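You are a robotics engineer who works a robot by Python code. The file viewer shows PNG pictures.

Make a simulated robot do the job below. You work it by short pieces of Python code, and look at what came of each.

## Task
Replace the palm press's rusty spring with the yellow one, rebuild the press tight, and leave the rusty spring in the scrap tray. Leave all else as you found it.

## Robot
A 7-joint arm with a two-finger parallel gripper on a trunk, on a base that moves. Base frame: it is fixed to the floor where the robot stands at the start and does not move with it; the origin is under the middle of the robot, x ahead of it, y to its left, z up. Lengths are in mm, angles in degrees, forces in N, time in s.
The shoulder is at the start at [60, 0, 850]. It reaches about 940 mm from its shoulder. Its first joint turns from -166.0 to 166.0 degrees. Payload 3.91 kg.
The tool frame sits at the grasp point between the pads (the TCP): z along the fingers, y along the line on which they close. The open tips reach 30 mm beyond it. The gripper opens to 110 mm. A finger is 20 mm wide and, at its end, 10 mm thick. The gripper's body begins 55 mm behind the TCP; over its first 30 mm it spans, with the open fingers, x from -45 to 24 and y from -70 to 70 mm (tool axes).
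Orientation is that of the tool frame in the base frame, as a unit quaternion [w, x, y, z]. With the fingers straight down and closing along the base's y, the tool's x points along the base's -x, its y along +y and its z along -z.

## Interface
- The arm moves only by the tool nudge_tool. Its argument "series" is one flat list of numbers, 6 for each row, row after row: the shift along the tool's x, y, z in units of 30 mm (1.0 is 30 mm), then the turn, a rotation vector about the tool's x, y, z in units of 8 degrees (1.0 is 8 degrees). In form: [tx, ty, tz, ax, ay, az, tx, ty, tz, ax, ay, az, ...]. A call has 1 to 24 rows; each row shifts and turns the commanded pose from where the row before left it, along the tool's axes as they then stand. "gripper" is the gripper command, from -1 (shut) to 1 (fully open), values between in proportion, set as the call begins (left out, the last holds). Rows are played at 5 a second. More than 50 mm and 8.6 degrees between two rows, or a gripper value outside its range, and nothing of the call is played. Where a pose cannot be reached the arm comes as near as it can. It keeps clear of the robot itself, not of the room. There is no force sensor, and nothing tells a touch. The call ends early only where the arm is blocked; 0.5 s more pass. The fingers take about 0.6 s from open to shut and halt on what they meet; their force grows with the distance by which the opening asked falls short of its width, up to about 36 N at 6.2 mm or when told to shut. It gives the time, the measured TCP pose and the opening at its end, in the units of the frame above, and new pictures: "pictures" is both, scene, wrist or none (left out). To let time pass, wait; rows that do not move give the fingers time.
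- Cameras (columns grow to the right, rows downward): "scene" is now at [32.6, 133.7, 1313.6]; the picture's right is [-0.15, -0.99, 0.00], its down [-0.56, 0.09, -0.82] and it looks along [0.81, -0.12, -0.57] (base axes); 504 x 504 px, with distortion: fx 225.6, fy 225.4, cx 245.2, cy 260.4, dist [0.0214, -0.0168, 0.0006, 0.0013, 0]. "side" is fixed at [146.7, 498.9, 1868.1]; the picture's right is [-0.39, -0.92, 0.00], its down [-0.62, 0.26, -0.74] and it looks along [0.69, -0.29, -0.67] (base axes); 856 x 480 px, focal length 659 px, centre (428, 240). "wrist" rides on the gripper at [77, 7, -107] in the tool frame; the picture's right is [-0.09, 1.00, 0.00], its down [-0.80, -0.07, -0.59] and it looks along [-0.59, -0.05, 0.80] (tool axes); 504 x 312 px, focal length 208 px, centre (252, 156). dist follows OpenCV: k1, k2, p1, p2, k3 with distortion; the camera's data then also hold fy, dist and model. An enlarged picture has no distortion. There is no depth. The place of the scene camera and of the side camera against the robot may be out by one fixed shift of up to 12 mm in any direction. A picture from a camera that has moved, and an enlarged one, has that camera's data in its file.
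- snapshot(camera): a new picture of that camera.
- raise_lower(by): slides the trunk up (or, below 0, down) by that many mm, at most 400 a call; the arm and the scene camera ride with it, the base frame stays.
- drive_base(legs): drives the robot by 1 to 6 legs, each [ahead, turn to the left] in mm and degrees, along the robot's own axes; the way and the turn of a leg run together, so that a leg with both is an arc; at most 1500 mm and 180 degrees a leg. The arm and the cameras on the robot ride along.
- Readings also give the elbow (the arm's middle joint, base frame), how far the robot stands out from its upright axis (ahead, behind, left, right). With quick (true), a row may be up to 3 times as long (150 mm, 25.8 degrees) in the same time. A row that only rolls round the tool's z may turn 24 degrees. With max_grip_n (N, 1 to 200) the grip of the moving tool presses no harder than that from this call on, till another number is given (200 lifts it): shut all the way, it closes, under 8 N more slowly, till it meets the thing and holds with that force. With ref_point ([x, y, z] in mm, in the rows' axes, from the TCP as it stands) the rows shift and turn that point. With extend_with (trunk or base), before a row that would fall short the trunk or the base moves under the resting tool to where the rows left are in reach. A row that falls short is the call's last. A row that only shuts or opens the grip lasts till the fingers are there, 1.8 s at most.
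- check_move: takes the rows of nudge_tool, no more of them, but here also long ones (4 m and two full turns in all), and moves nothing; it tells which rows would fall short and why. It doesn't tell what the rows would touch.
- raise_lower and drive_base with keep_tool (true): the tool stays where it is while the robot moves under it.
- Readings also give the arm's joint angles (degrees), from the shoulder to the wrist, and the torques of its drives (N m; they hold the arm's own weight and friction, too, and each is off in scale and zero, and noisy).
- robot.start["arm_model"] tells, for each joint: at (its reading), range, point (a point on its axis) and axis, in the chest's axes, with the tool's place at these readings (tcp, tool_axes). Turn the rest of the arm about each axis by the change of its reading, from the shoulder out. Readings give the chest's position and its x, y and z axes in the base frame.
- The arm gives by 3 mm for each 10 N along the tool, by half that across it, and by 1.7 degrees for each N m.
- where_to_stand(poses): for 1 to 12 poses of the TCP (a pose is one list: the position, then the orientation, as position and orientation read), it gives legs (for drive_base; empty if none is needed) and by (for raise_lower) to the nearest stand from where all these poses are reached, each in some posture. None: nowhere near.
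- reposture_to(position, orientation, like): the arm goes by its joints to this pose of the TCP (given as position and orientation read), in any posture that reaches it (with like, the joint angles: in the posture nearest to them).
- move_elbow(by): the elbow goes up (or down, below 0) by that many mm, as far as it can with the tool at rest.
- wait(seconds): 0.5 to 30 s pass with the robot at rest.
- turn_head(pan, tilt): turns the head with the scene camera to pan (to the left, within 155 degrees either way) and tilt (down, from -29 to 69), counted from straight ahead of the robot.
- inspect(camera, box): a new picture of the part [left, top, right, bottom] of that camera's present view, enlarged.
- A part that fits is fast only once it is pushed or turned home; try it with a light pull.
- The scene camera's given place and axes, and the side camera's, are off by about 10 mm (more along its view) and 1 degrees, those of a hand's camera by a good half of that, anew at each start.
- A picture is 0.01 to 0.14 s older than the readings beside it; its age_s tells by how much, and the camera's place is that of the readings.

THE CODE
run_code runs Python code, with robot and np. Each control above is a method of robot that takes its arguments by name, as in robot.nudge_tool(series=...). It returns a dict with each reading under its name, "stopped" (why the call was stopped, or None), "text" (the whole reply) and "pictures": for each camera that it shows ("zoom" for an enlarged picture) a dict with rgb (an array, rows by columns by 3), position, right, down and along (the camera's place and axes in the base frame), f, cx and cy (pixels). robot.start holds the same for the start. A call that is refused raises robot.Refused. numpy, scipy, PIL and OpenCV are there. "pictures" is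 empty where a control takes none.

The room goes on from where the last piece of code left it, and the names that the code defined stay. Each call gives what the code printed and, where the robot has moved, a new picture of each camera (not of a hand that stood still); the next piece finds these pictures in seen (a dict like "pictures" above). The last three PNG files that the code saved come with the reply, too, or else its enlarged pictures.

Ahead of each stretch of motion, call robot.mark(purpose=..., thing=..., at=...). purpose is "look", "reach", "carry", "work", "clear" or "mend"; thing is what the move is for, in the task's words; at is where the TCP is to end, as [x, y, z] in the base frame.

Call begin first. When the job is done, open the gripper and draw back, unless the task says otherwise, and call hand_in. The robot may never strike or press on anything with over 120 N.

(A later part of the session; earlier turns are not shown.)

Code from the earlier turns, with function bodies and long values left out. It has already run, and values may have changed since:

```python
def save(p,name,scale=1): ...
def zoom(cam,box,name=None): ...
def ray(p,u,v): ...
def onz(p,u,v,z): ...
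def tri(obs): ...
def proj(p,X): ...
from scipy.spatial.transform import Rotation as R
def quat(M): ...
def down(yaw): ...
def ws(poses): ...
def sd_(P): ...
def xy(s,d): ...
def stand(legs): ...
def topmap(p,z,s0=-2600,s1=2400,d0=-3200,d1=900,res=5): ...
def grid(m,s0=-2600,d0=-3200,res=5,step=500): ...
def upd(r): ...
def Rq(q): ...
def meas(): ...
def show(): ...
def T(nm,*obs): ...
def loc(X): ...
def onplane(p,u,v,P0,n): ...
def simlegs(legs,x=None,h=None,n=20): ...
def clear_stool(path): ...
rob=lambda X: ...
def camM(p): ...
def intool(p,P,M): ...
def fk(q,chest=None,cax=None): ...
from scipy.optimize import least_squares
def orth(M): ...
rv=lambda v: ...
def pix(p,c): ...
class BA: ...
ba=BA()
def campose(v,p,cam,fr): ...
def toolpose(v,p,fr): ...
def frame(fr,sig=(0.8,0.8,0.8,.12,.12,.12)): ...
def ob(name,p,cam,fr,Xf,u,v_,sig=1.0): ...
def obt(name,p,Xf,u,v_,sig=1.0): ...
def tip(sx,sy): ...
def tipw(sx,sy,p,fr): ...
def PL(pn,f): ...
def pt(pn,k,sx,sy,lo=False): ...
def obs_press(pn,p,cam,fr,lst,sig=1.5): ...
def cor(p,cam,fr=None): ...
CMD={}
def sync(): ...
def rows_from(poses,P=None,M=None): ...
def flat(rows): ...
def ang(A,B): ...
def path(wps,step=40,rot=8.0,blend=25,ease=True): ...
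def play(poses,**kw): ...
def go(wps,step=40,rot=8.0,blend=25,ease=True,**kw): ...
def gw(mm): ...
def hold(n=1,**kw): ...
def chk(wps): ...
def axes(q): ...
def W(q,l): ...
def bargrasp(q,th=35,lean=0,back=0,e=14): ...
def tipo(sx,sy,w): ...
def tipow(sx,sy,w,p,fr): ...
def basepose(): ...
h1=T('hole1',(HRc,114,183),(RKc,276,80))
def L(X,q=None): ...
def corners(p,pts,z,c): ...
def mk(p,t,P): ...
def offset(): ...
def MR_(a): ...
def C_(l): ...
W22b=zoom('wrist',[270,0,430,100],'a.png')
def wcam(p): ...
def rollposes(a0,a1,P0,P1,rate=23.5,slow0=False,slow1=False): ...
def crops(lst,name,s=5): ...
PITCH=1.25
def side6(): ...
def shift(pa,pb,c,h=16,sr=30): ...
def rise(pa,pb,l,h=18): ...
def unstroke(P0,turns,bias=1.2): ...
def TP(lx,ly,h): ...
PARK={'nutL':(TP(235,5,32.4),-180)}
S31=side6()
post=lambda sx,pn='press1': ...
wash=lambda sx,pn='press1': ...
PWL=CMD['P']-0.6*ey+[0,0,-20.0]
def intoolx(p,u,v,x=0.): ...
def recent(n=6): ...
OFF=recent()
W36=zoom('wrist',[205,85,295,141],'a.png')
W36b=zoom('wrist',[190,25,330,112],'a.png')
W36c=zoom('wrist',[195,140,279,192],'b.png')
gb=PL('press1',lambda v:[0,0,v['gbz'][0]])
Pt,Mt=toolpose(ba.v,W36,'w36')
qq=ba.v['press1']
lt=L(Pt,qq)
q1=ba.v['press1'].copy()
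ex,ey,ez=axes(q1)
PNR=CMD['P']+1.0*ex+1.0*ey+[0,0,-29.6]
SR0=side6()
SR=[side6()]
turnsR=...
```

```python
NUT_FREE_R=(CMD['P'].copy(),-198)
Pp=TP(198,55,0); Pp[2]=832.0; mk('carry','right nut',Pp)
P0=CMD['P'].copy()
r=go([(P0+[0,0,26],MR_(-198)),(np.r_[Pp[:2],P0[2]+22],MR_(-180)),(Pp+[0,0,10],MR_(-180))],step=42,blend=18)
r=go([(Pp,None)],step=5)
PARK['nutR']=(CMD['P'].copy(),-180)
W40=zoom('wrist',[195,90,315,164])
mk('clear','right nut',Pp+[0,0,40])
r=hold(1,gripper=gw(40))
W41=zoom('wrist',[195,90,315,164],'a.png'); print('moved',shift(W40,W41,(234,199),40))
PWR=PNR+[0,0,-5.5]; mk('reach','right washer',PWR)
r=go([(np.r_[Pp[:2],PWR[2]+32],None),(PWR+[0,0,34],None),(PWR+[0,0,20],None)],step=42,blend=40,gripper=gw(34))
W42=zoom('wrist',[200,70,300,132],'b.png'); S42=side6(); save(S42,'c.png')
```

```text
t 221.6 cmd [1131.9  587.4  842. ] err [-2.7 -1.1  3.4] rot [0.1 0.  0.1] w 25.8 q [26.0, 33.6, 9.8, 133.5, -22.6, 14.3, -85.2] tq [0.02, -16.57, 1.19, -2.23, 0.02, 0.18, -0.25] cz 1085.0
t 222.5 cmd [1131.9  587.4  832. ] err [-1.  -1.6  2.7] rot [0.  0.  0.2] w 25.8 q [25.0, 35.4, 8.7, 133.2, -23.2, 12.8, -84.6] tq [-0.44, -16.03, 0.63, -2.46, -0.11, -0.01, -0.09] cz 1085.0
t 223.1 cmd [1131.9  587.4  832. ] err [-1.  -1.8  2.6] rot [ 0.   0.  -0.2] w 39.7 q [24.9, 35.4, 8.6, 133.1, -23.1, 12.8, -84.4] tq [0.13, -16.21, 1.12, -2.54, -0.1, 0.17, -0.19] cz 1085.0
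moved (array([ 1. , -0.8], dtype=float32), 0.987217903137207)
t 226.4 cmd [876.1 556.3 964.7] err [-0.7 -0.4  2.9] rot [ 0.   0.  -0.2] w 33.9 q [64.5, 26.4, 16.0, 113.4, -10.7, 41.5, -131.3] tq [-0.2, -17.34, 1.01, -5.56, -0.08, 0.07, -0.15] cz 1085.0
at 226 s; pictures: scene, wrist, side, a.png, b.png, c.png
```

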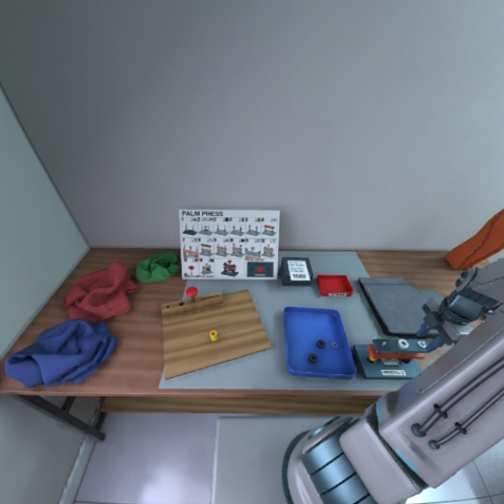

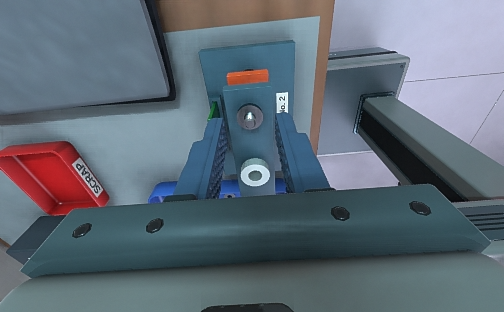

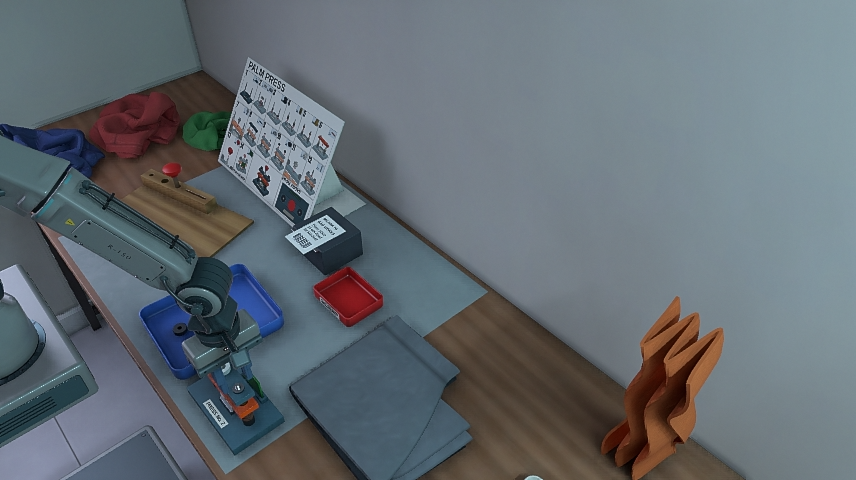

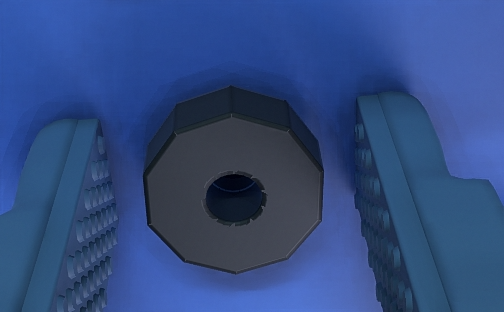

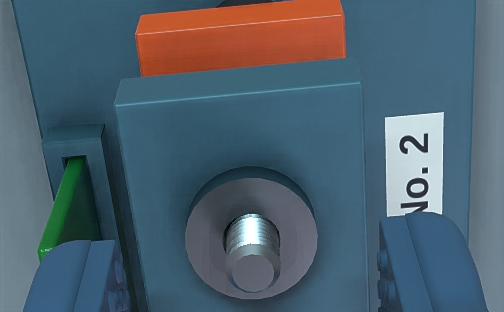

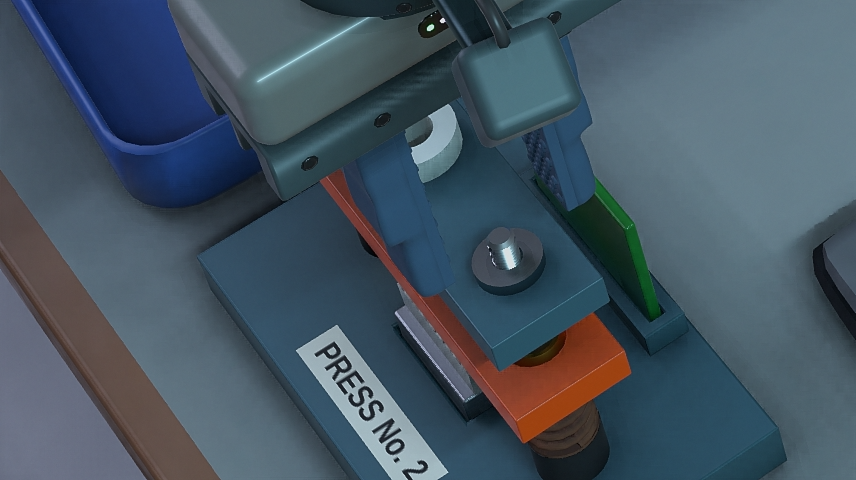

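```python
def fit_tool(obs,M=None,rot=False):
    """obs: (picture,u,v,local point). gives tool origin in press coordinates"""
    M=CMD['M'] if M is None else M
    def F(x):
        Mt=M if not rot else rv(x[3:])@M; Pt=W(q1,x[:3]); out=[]
        for p,u,v,l in obs: out+=list(proj(wcam(p),Mt.T@(W(q1,l)-Pt))[0]-[u,v])
        if rot: out+=list(x[3:]/0.2*1.5)
        return np.array(out)
    x0=L(CMD['P']+OFF); x0=np.r_[x0,0,0,0] if rot else x0
    o=least_squares(F,x0); sg=1.5*np.sqrt(np.diag(np.linalg.inv(o.jac.T@o.jac)))
    print('fit',o.x.round(2).tolist(),'sig',sg.round(2).tolist(),'res',o.fun); return o.x[:3]
lt=fit_tool([(W42,115,106,[-76,17.8,98.7]),(W42,361,82,[-76,-17.8,98.7]),(W42,136,34,[-76.2,17.6,62.4]),(W42,344,14,[-76.2,-17.6,62.4]),(W42,253,273,[-55.1,0,114.2]),(W42,251.5,241,[-55.1,0,103.1])],rot=True)
def dl(v): return v[0]*ex+v[1]*ey+v[2]*ez
PWR=CMD['P']+dl(np.array([-55.1,0,98.7+30.6])-lt); print(PWR)
r=go([(PWR,None)],step=8,gripper=gw(29))
r=hold(1,gripper=-1)
W43=zoom('wrist',[205,90,295,146],'a.png')
Pp=TP(246,58,0); Pp[2]=831.0; mk('carry','right washer',Pp)
r=go([(PWR+[0,0,20],None)],step=8)
W44=zoom('wrist',[205,90,295,146],'b.png')
```

```text
fit [-54.84, -0.06, 149.2, -0.08, 0.03, -0.07] sig [0.37, 0.19, 0.75, 0.16, 0.18, 0.17] res [ 0.2 -0.8  1.3  0.4  1.  -0.6 -2.6  0.  -0.5  1.4  0.4 -0.6 -0.6  0.2 -0.5]
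[875.8 556.2 944.8]
t 227.4 cmd [875.8 556.2 944.8] err [ 0.1 -0.9  4.3] rot [ 0.   0.  -0.2] w 29.0 q [63.9, 28.4, 15.4, 114.0, -11.6, 39.1, -130.5] tq [-0.72, -17.44, 1.39, -5.49, -0.13, -0.03, -0.09] cz 1085.0
t 228.0 cmd [875.8 556.2 944.8] err [ 0.1 -0.9  4.2] rot [ 0.   0.  -0.2] w 18.7 q [64.0, 28.4, 15.4, 114.0, -11.6, 39.1, -130.5] tq [0.08, -17.47, 1.1, -5.58, -0.12, -0.01, -0.16] cz 1085.0
t 229.1 cmd [875.8 556.2 964.8] err [-1.1 -0.9  4.2] rot [ 0.   0.  -0.2] w 18.7 q [64.7, 26.1, 16.1, 113.4, -10.6, 41.9, -131.5] tq [0.0, -16.39, 0.91, -6.01, 0.03, 0.09, -0.25] cz 1085.0
at 229 s; pictures: scene, wrist, side, a.png, b.png
```

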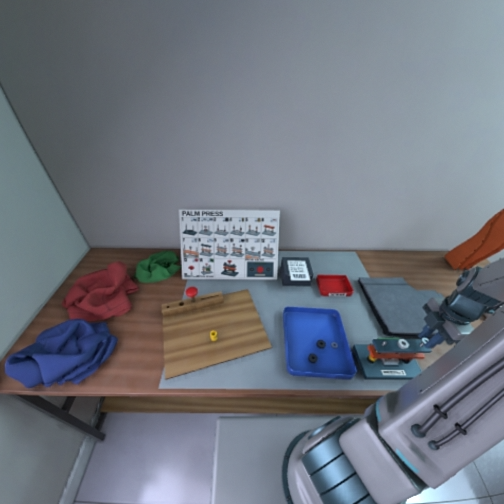

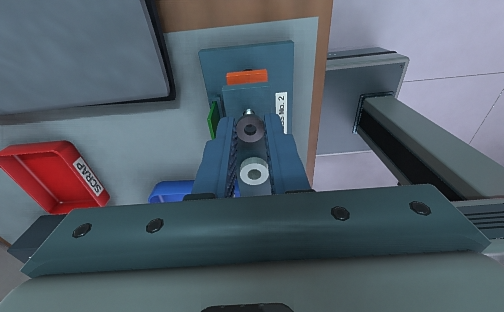

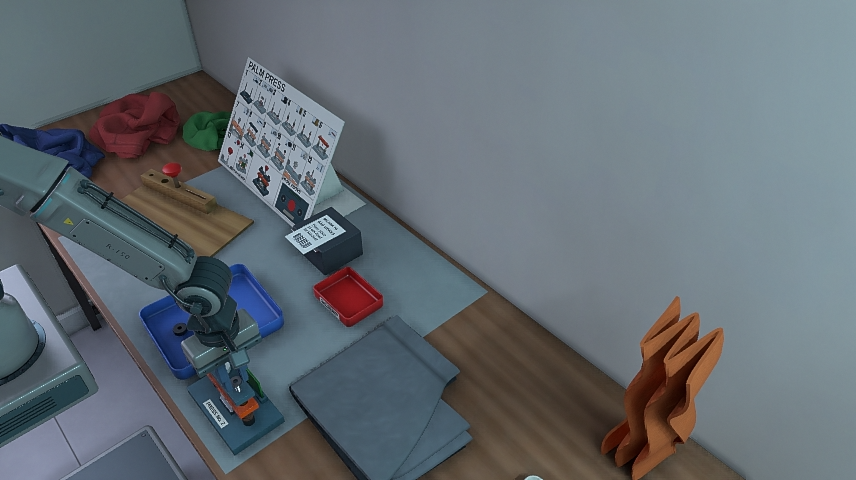

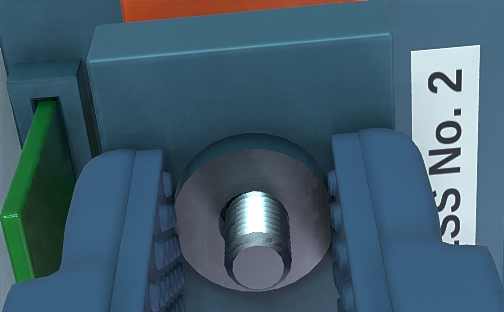

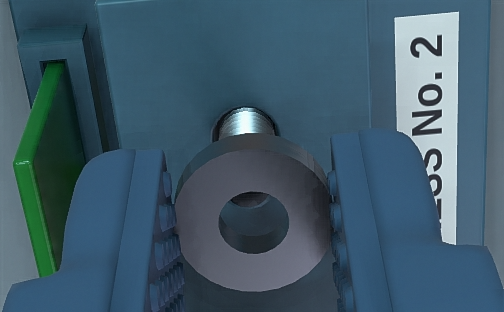

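```python
P0=CMD['P'].copy()
r=go([(P0+[0,0,12]+15*ex,None),(np.r_[Pp[:2],P0[2]+12],None),(Pp+[0,0,10],None)],step=42,blend=40)
r=go([(Pp,None)],step=5)
PARK['washR']=(CMD['P'].copy(),-180)
W45=zoom('wrist',[205,90,295,146])
mk('clear','right washer',Pp+[0,0,40])
r=hold(1,gripper=gw(32))
W46=zoom('wrist',[205,90,295,146],'a.png'); print('moved',shift(W45,W46,(253,225),45))
PB=0.5*(PWL+PWR)+[0,0,-10.6]; mk('reach','top bar',PB)
r=go([(np.r_[Pp[:2],PB[2]+45],None),(PB+[0,0,45],None),(PB+[0,0,28],None)],step=42,blend=40,gripper=gw(48))
W47=zoom('wrist',[170,0,330,99],'b.png'); W47b=zoom('wrist',[190,95,320,175],'c.png')
```

```text
t 231.9 cmd [1178.2  600.1  841. ] err [ 1.  -2.3  1.6] rot [ 0.1  0.  -0.2] w 18.7 q [18.9, 33.6, 10.8, 134.6, -26.0, 13.6, -73.7] tq [-0.44, -16.68, 0.62, -2.08, 0.02, -0.01, -0.14] cz 1085.0
t 232.7 cmd [1178.2  600.1  831. ] err [ 0.3 -2.2  5. ] rot [ 0.   0.  -0.2] w 18.7 q [18.0, 34.9, 9.6, 134.5, -26.6, 12.3, -73.3] tq [-0.53, -15.98, 0.59, -2.22, -0.15, -0.01, -0.09] cz 1084.9
t 233.3 cmd [1178.2  600.1  831. ] err [ 0.3 -2.1  5.1] rot [ 0.   0.  -0.2] w 31.8 q [18.0, 34.9, 9.6, 134.5, -26.6, 12.3, -73.3] tq [-0.37, -16.36, 0.46, -1.63, -0.13, 0.09, -0.13] cz 1085.0
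moved (array([ 0.4, -4.5], dtype=float32), 0.9733870029449463)
t 236.0 cmd [927.5 574.4 962.5] err [-0.8 -0.9  5. ] rot [ 0.  -0.1 -0.2] w 47.8 q [62.0, 21.9, 17.7, 121.2, -10.5, 38.4, -126.4] tq [-1.03, -14.65, 0.75, -4.9, -0.22, -0.07, -0.22] cz 1085.0
at 236 s; pictures: scene, wrist, side, a.png, b.png, c.png
```

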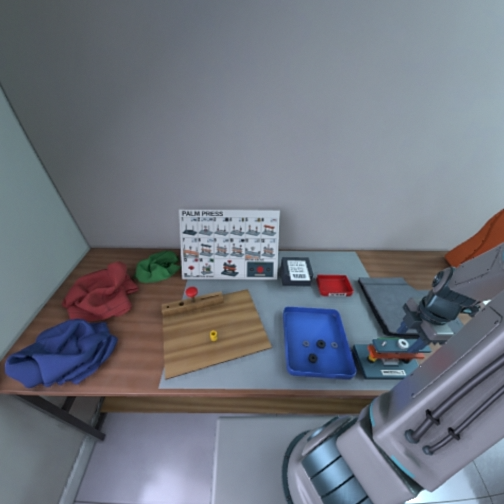

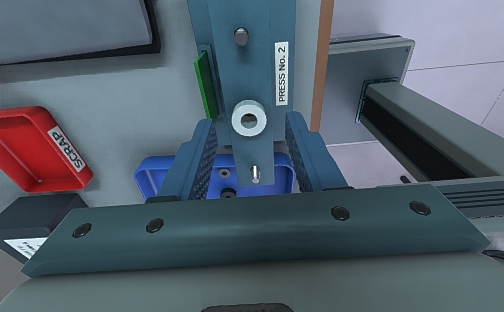

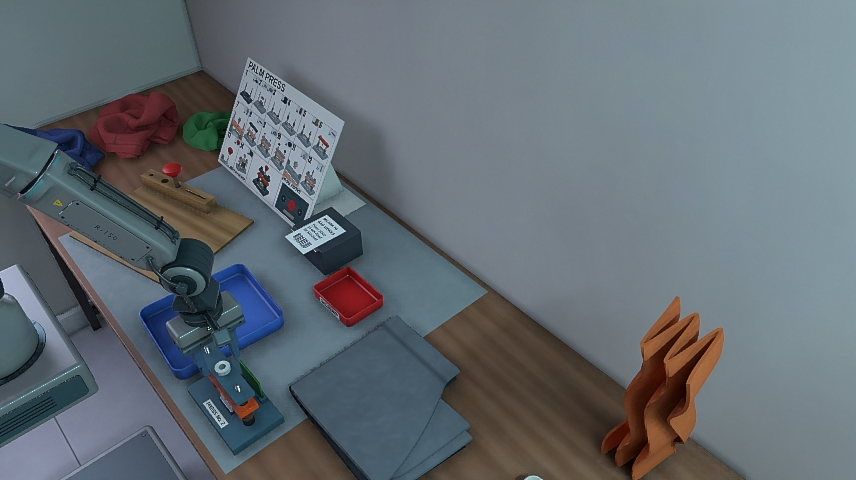

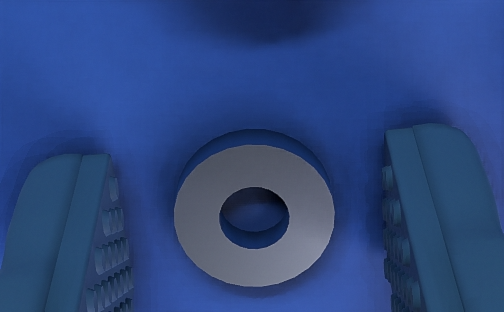

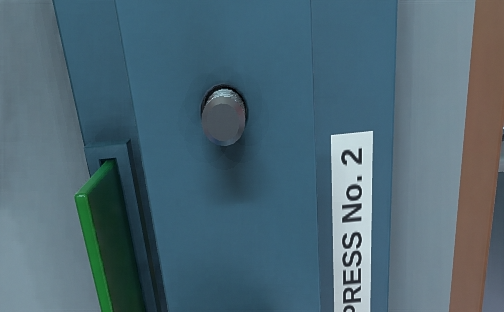

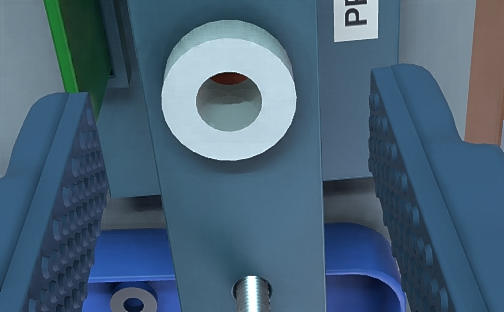

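```python
W47c=zoom('wrist',[210,145,294,197],'a.png')
lt=fit_tool([(W47,223.5,124,[-55.1,0,114.2]),(W47b,229,101,[0,0,107.6]),(W47,224.5,109,[-55.1,0,98.7])],rot=True)
print(L(CMD['P']+OFF),recent())
```

```text
fit [-0.57, -0.56, 150.12, 0.03, -0.06, 0.11] sig [0.27, 0.25, 0.94, 0.2, 0.2, 0.18] res [-1.1 -2.2  1.2 -0.   0.   2.5  0.2 -0.5  0.8]
[  0.5   0.9 146.3] [-0.2 -1.3  3.8]
at 236 s; pictures: a.png
```

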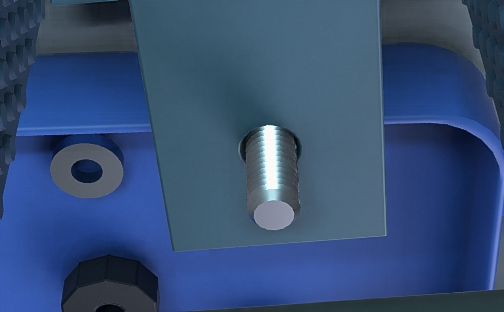

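```python
lt=fit_tool([(W47,223.5,124,[-55.1,0,114.2]),(W47b,229,101,[0,0,107.6]),(W47c,273.5,215,[55.1,0,114.2]),(W47c,174,251,[76,17.8,98.7]),(W47c,386,236,[76,-17.8,98.7])],rot=True)
PB=CMD['P']+dl(np.array([0,0,118.6])-lt); print(PB)
r=go([(PB,None)],step=12)
r=hold(1,gripper=-1)
BARREF=[zoom('wrist',[199,10,283,62],'a.png'),zoom('wrist',[214,175,298,227],'b.png')]
mk('carry','top bar',TP(215,135,32))
r=go([(PB+[0,0,12],None)],step=4)
W48=zoom('wrist',[199,10,283,62]); S48=zoom('side',[165,330,285,410],'c.png')
```

```text
fit [-0.82, -0.43, 150.3, -0.02, 0.05, -0.02] sig [0.25, 0.19, 0.48, 0.19, 0.19, 0.11] res [-0.8 -0.4  2.1  1.1 -0.8 -0.1 -0.2  0.1  0.  -0.6 -0.1  0.3 -0.2]
[928.4 574.2 930.8]
t 237.3 cmd [928.4 574.2 930.8] err [-1.3 -0.3  4.2] rot [ 0.   0.  -0.2] w 47.8 q [60.4, 25.6, 16.2, 122.4, -12.7, 33.5, -124.3] tq [-0.6, -15.22, 0.65, -4.93, -0.23, 0.01, -0.14] cz 1085.0
t 237.8 cmd [928.4 574.2 930.8] err [-1.4 -0.4  4.1] rot [ 0.   0.  -0.2] w 35.8 q [60.4, 25.6, 16.2, 122.4, -12.7, 33.5, -124.3] tq [-0.35, -15.94, 0.73, -4.61, -0.12, -0.11, -0.16] cz 1085.0
t 238.9 cmd [928.4 574.2 942.8] err [-0.8 -0.5  3.7] rot [ 0.   0.  -0.2] w 35.8 q [61.0, 24.1, 16.9, 122.2, -11.9, 35.2, -124.9] tq [-0.59, -16.15, 1.06, -5.67, -0.05, 0.13, -0.23] cz 1085.0
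at 239 s; pictures: scene, wrist, side, a.png, b.png, c.png
```

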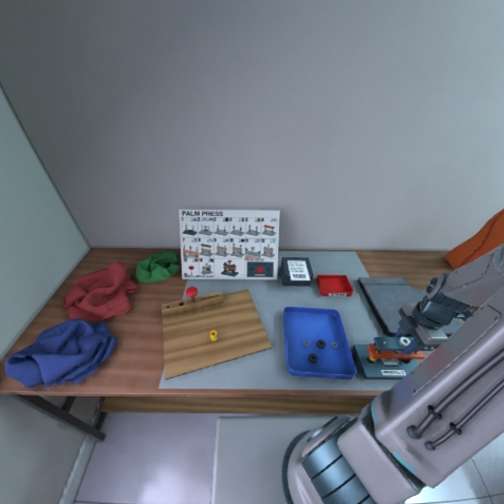

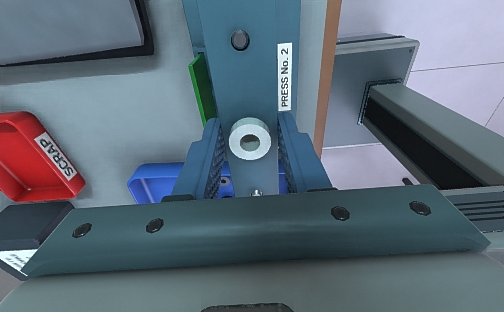

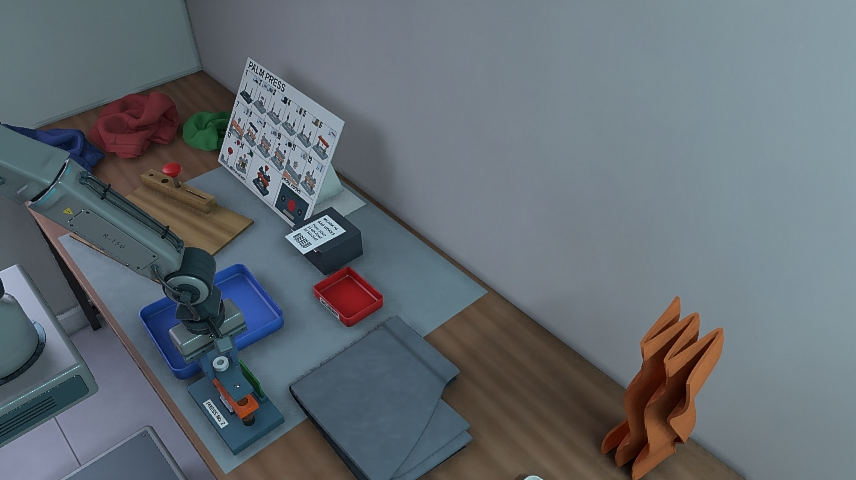

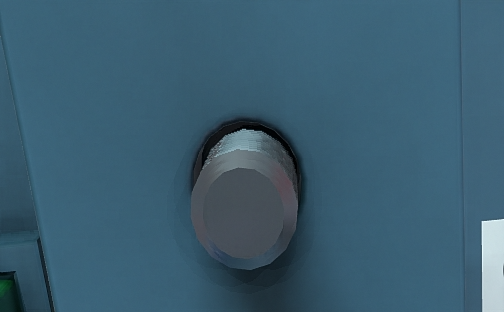

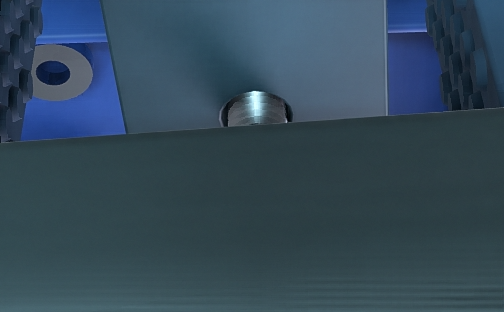

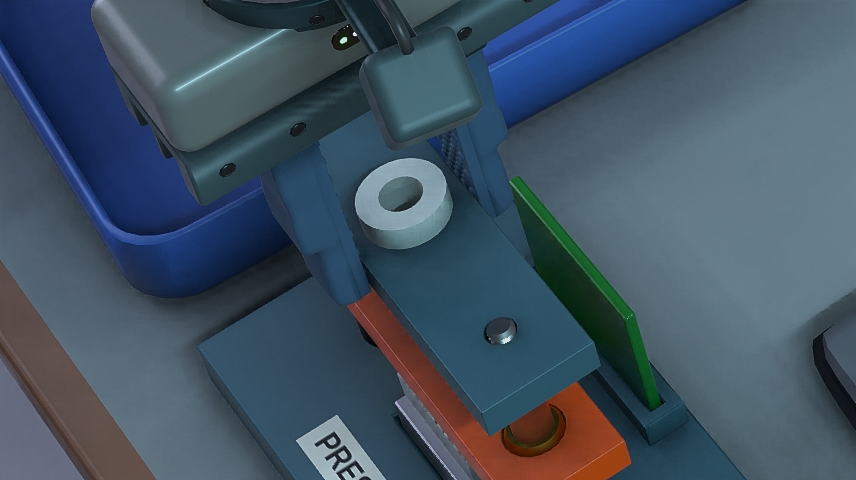

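```python
a1=intoolx(W47b,230,131,-6.4-0.8); a2=intoolx(W47b,230,84,-6.4-0.8); print('bore',a1,a2,a2[2]-a1[2])
r=go([(PB+[0,0,31],None)],step=7)
BARREF2=[zoom('wrist',[199,10,283,62],'a.png'),zoom('wrist',[214,160,298,212],'b.png'),zoom('side',[165,330,285,410],'c.png')]
```

```text
bore [-7.2 -1.2 42.8] [-7.2 -1.1 64.3] 21.512708746275678
t 240.1 cmd [928.4 574.2 961.8] err [-1.6 -0.9  4. ] rot [ 0.   0.  -0.2] w 35.8 q [61.8, 21.9, 17.7, 121.5, -10.6, 38.1, -126.0] tq [-0.03, -16.25, 1.1, -5.77, 0.01, 0.11, -0.15] cz 1085.0
at 240 s; pictures: scene, wrist, side, a.png, b.png, c.png
```

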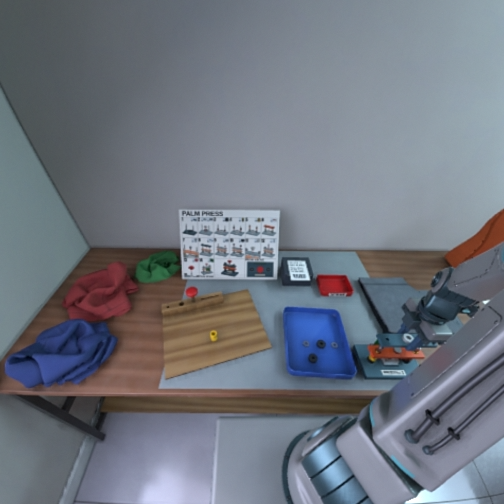

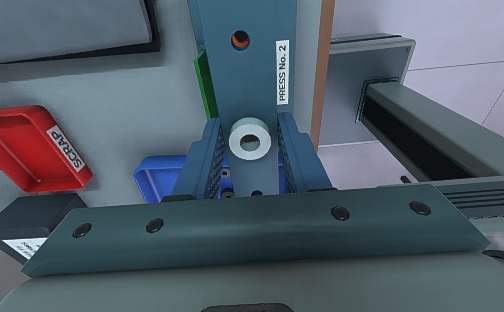

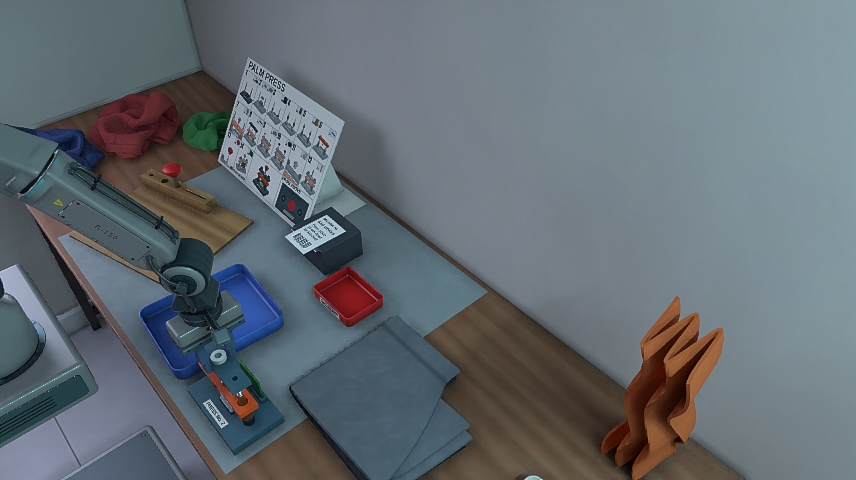

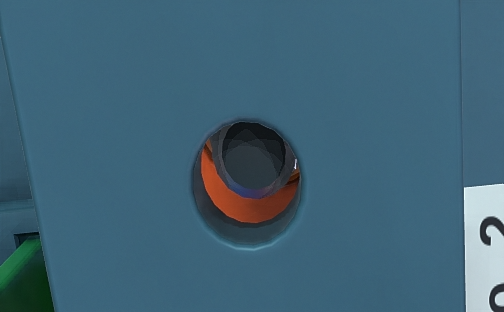

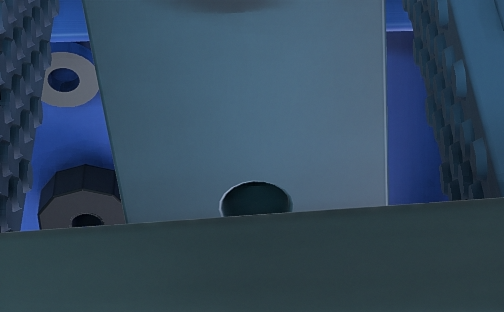

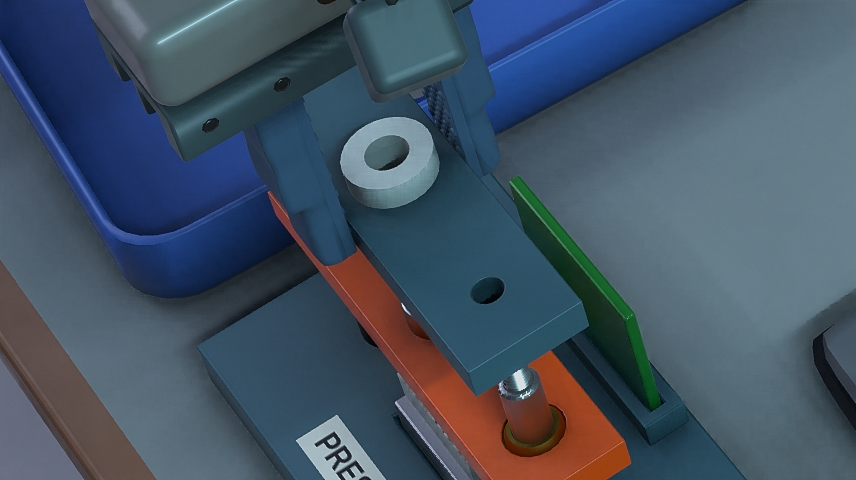

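```python
Pp=TP(212,133,0); Pp[2]=830.6
P0=CMD['P'].copy()
r=go([(P0+[0,0,16]+12*ey,None),(np.r_[Pp[:2],P0[2]+14],None),(Pp+[0,0,10],None)],step=40,blend=45)
r=go([(Pp,None)],step=4)
PARK['bar']=(CMD['P'].copy(),-180)
W49=zoom('wrist',[170,0,330,200],'a.png'); S49=zoom('side',[170,255,300,365],'b.png')
```

```text
t 242.8 cmd [1170.4  518.1  840.6] err [-1.3 -1.1  1.7] rot [ 0.   0.  -0.2] w 35.8 q [24.0, 39.2, 13.8, 120.0, -22.5, 23.2, -81.5] tq [-0.18, -19.56, 1.81, -3.42, -0.08, 0.19, -0.22] cz 1085.0
t 243.9 cmd [1170.4  518.1  830.6] err [-0.6 -1.2  3.3] rot [ 0.   0.  -0.2] w 35.8 q [23.4, 40.4, 13.1, 119.8, -23.0, 22.2, -81.0] tq [-0.35, -20.06, 1.18, -3.57, -0.06, -0.02, -0.22] cz 1085.0
at 244 s; pictures: scene, wrist, side, a.png, b.png
```

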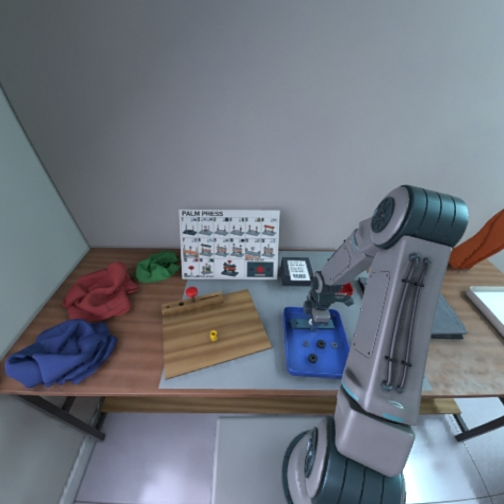

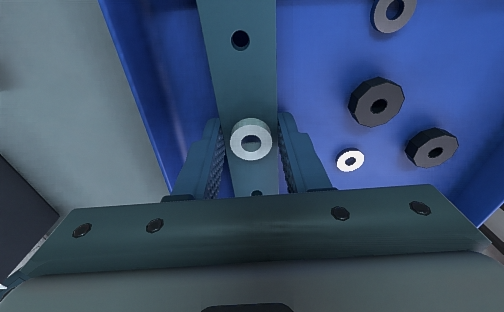

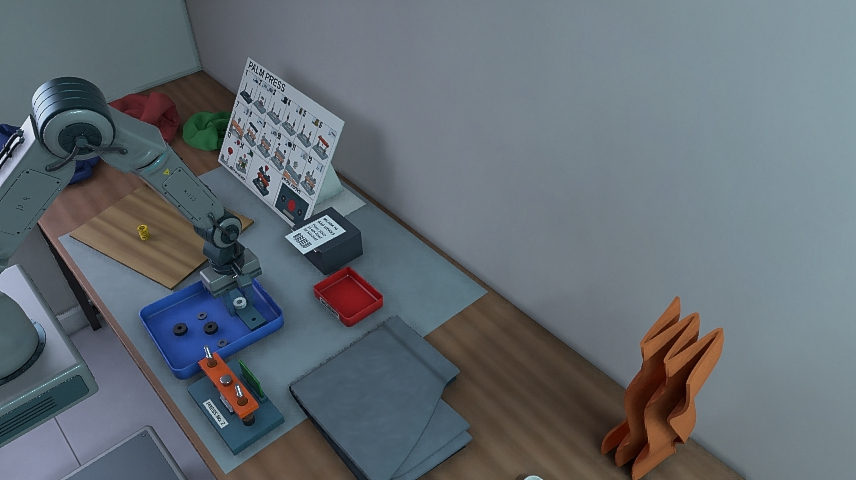

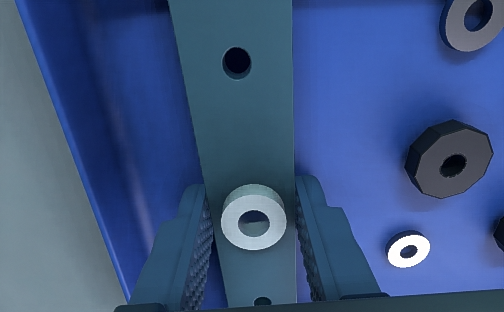

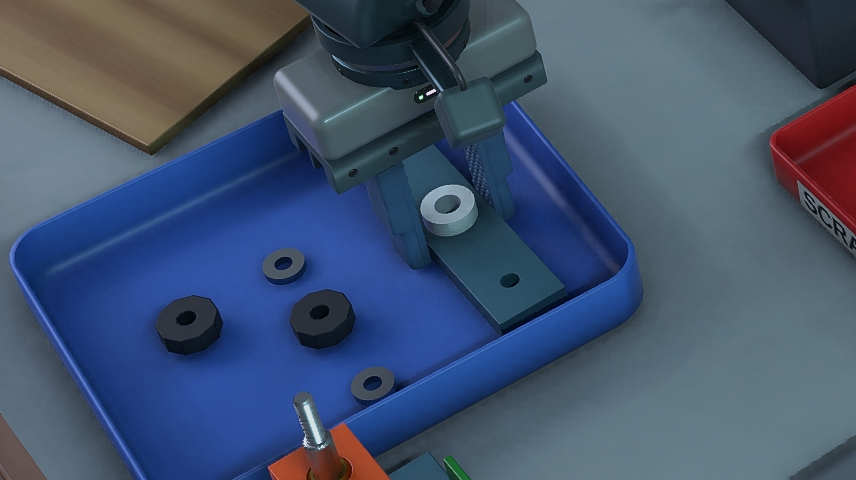

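```python
W50=zoom('wrist',[208,112,292,164])
mk('clear','top bar',Pp+[0,0,40])
r=hold(1,gripper=gw(48))
W51=zoom('wrist',[208,112,292,164],'a.png'); print('moved',shift(W50,W51,(255,175),70))
BARPARK=[zoom('wrist',[199,10,283,62]),W51,zoom('wrist',[214,160,298,212])]
S51=zoom('side',[170,340,290,430],'b.png'); S51b=zoom('side',[195,265,300,345],'c.png')
```

```text
t 244.4 cmd [1170.4  518.1  830.6] err [-0.4 -1.3  3.3] rot [ 0.   0.  -0.2] w 47.4 q [23.4, 40.4, 13.1, 119.8, -23.0, 22.1, -81.0] tq [-0.35, -19.18, 1.52, -3.53, -0.06, 0.11, -0.18] cz 1085.0
moved (array([ 1.1, -4.3], dtype=float32), 0.9965490102767944)
at 244 s; pictures: scene, wrist, side, a.png, b.png, c.png
```

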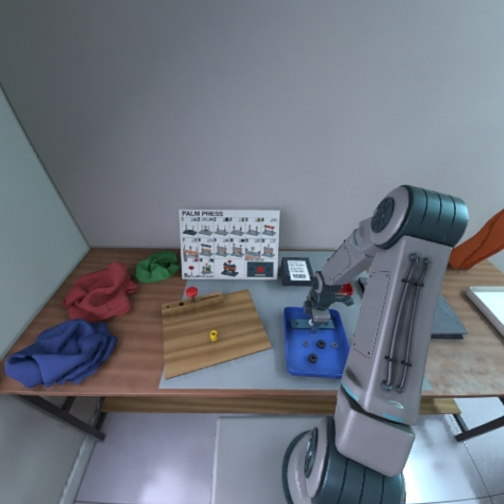

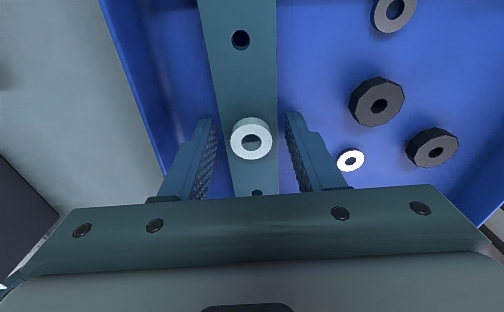

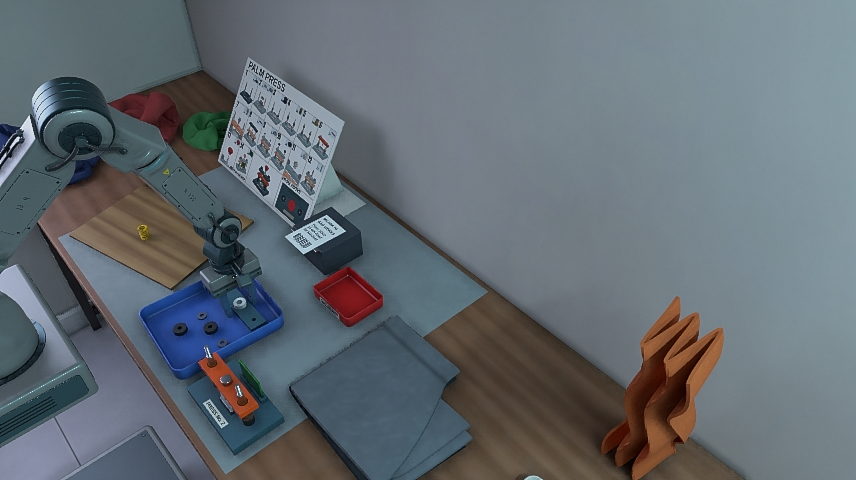

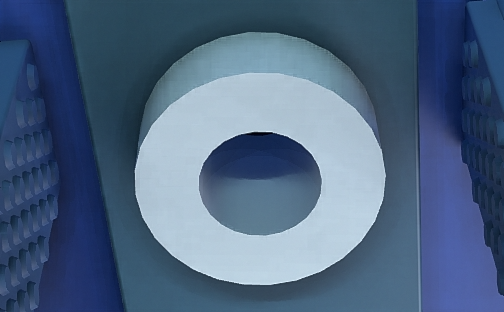

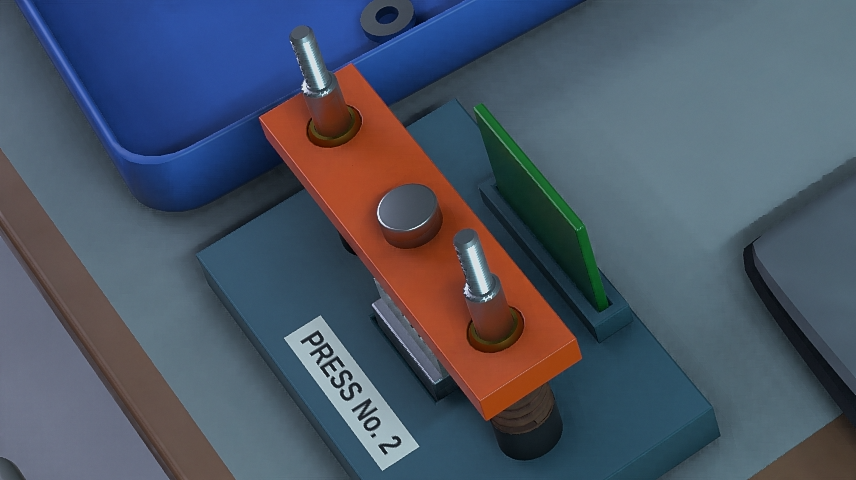

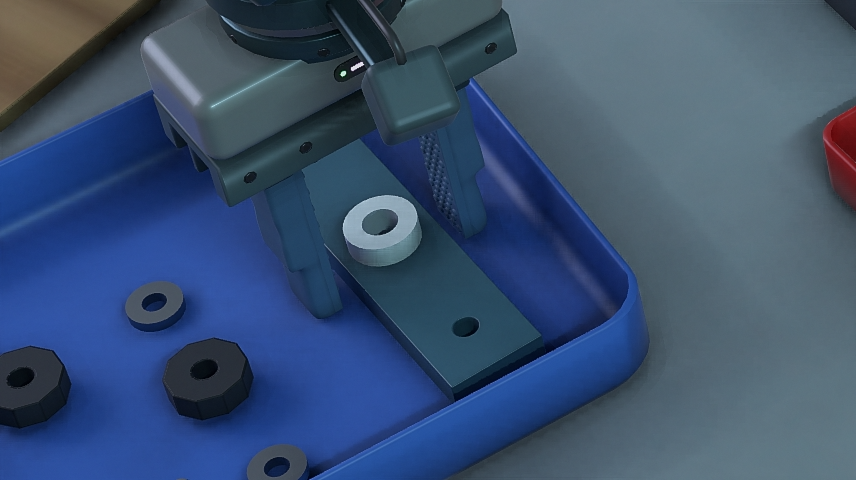

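```python
S51c=cor(S51,'side')
def wl(p,lt,M=None):
    """wrist picture as world camera, tool at press coordinates lt"""
    M=CMD['M'] if M is None else M; w=wcam(p); q=dict(w); q.update(position=W(q1,lt)+M@w['position'],right=M@w['right'],down=M@w['down'],along=M@w['along']); return q
X,e=tri([(S51c,581,230),(wl(W47,lt),80,195)]); print('guard top corner',L(X),e)
print('punch top',L(onplane(S51c,409,207,W(q1,[0,0,0]),ex)),'shoulder',L(onplane(S51c,483,287,W(q1,[-55.1,0,0]),ex)))
PPL=PB+[0,0,51.8+30-118.6]; mk('reach','orange plate',PPL)
P0=CMD['P'].copy()
r=go([(np.r_[P0[:2],PB[2]+48],None),(PB+[0,0,48],None),(PPL+[0,0,30],None)],step=42,blend=40,gripper=gw(45))
W52=zoom('wrist',[199,10,283,62],'a.png'); W52b=zoom('wrist',[190,95,320,200],'b.png'); S52=zoom('side',[170,340,290,430],'c.png')
```

```text
guard top corner [-34.8  43.2  55.8] [0.3, 0.3]
punch top [-0.   0.5 71.8] shoulder [-55.1   0.2  85.6]
t 247.2 cmd [928.4 574.2 924. ] err [0.1 0.6 0.8] rot [ 0.   0.  -0.2] w 44.7 q [60.4, 26.7, 16.2, 122.9, -13.7, 32.1, -123.4] tq [-0.66, -16.34, 1.09, -4.4, -0.15, -0.05, -0.17] cz 1085.0
at 247 s; pictures: scene, wrist, side, a.png, b.png, c.png
```

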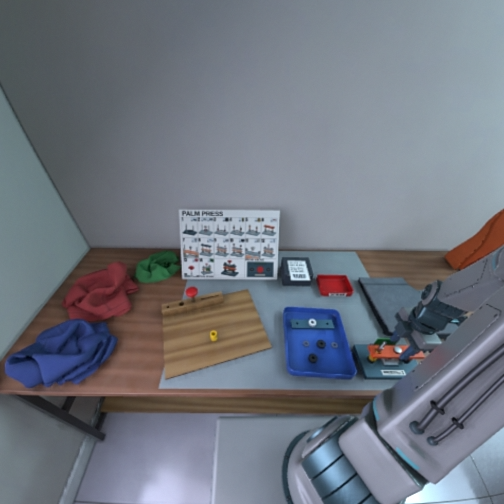

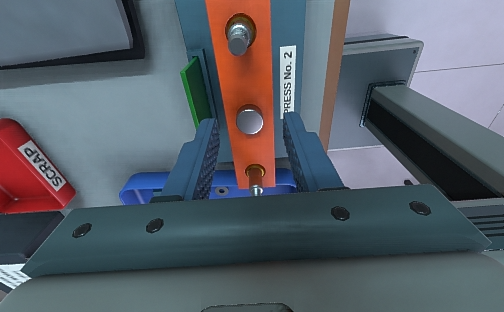

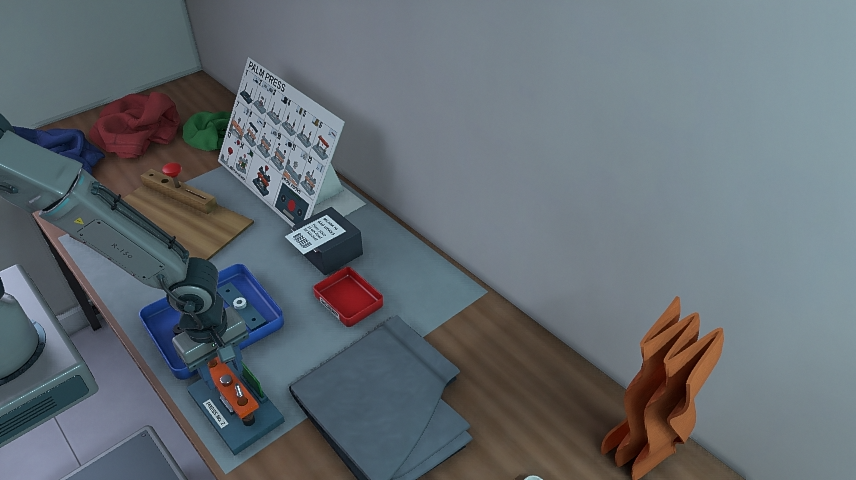

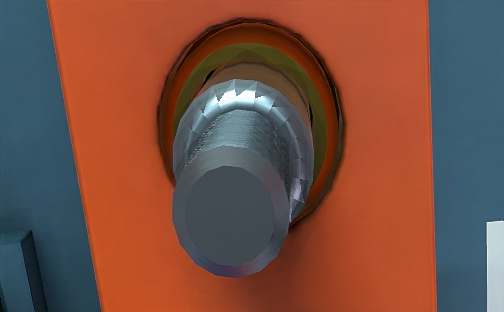

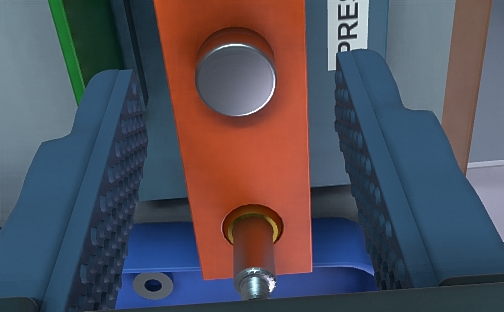

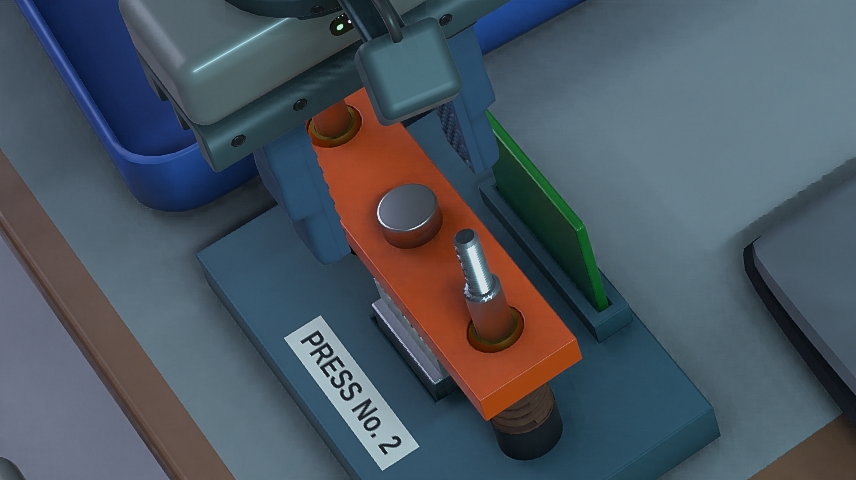

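```python
lt=fit_tool([(W52,230.5,215,[-55.1,0,114.2]),(W52b,235,82,[0,0,71.8]),(W52b,203,280,[76.2,17.6,62.4]),(W52b,312,272,[76.2,-17.6,62.4]),(W52b,256,289,[55.1,0,114.2])],rot=True)
PPL=CMD['P']+dl(np.array([0,0,81.6])-lt); print(PPL)
r=go([(PPL,None)],step=12)
r=hold(1,gripper=-1)
PLREF=[zoom('wrist',[199,10,283,62]),zoom('wrist',[208,112,292,164]),zoom('wrist',[214,160,298,212])]
mk('carry','orange plate',np.r_[h1[:2],873])
r=go([(PPL+[0,0,18],None)],step=4)
W53=zoom('wrist',[199,10,283,62],'a.png'); S53=zoom('side',[170,340,290,430],'c.png')
```

```text
fit [-0.78, -1.07, 126.75, -0.75, 2.29, -0.37] sig [0.13, 0.15, 0.57, 0.18, 0.18, 0.12] res [  1.3   3.8  -1.  -17.    3.3 -20.3  -6.3 -20.2  -0.8  34.5  -5.7  17.1  -2.8]
[929.5 573.5 878.9]
t 248.6 cmd [929.5 573.5 878.9] err [-0.8 -0.8  3. ] rot [ 0.1  0.  -0.2] w 44.7 q [57.7, 32.5, 13.5, 123.0, -16.6, 26.2, -120.4] tq [-0.55, -17.49, 1.23, -3.78, -0.13, -0.07, -0.16] cz 1085.0
t 249.2 cmd [929.5 573.5 878.9] err [ 0.3 -0.4  4. ] rot [ 0.2  0.2 -0.2] w 35.9 q [57.7, 32.5, 13.4, 123.1, -16.7, 26.3, -120.4] tq [-1.01, -17.15, 1.58, -4.6, 0.01, -0.26, -0.12] cz 1084.9
t 250.9 cmd [929.5 573.5 896.9] err [ 0.2 -1.4  4.9] rot [ 0.1  0.1 -0.2] w 36.4 q [58.9, 29.9, 14.8, 123.0, -15.5, 28.9, -121.4] tq [0.01, -17.07, 1.13, -4.78, -0.07, 0.05, -0.19] cz 1085.0
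at 251 s; pictures: scene, wrist, side, a.png, c.png
```

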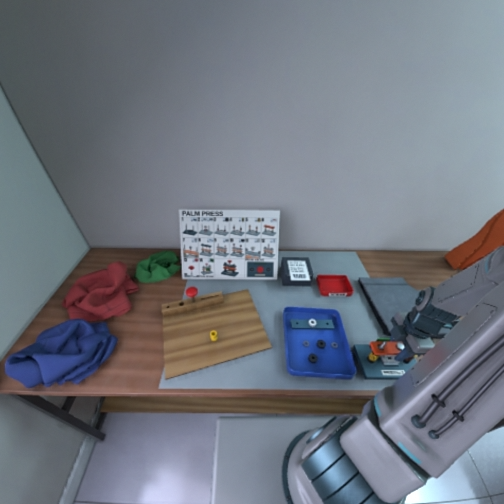

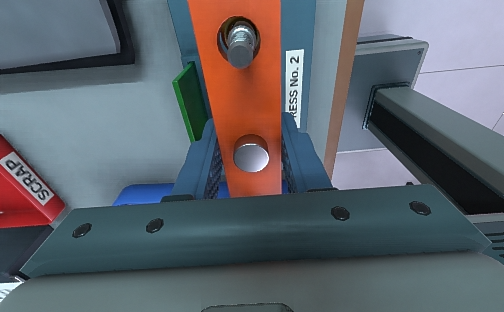

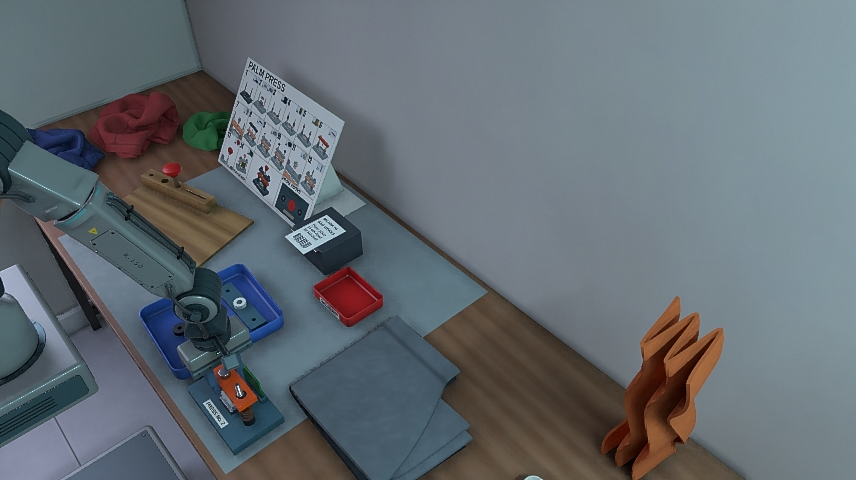

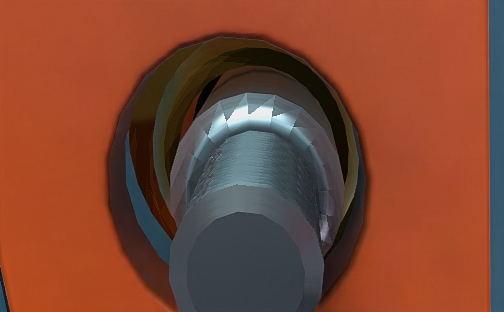

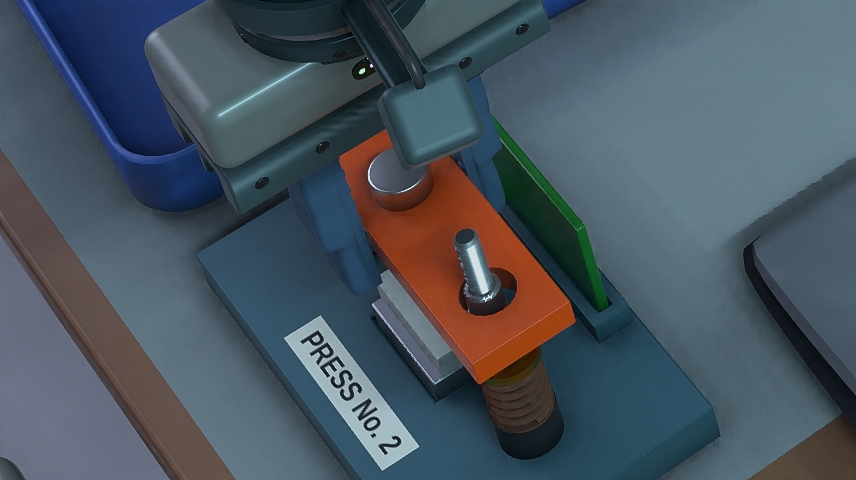

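```python
_fit=fit_tool
def fit_tool(obs,M=None,rot=True,tol=5):
    M=CMD['M'] if M is None else M
    def F(x):
        Mt=rv(x[3:])@M; Pt=W(q1,x[:3]); out=[]
        for p,u,v,l in obs: out+=list(proj(wcam(p),Mt.T@(W(q1,l)-Pt))[0]-[u,v])
        return np.array(out+list(x[3:]/0.2*1.5))
    x0=np.r_[L(CMD['P']+OFF),0,0,0]
    o=least_squares(F,x0); sg=1.5*np.sqrt(np.diag(np.linalg.inv(o.jac.T@o.jac)))
    print('fit',o.x.round(2).tolist(),'expected',x0[:3],'sig',sg.round(2).tolist(),'res',o.fun)
    assert np.abs(o.fun).max()<tol and np.abs(o.x[:3]-x0[:3]).max()<6,'poor fit'
    return o.x[:3]
OFF=np.array([-0.5,-0.9,3.6])
r=go([(PPL+[0,0,69]-0.8*ex+0.6*ey,None)],step=12)
PLREF2=[zoom('wrist',[195,5,295,67],'a.png'),zoom('wrist',[208,125,292,177],'b.png'),zoom('side',[165,330,285,420],'c.png')]; PL_ABOVE=CMD['P'].copy()
```

```text
t 252.3 cmd [928.9 572.6 947.9] err [-1.  -0.2  3.9] rot [ 0.1  0.1 -0.2] w 36.4 q [61.6, 23.8, 17.9, 121.8, -12.3, 36.2, -124.4] tq [-0.27, -15.78, 1.12, -5.7, 0.01, 0.09, -0.19] cz 1084.9
at 252 s; pictures: scene, wrist, side, a.png, b.png, c.png
```

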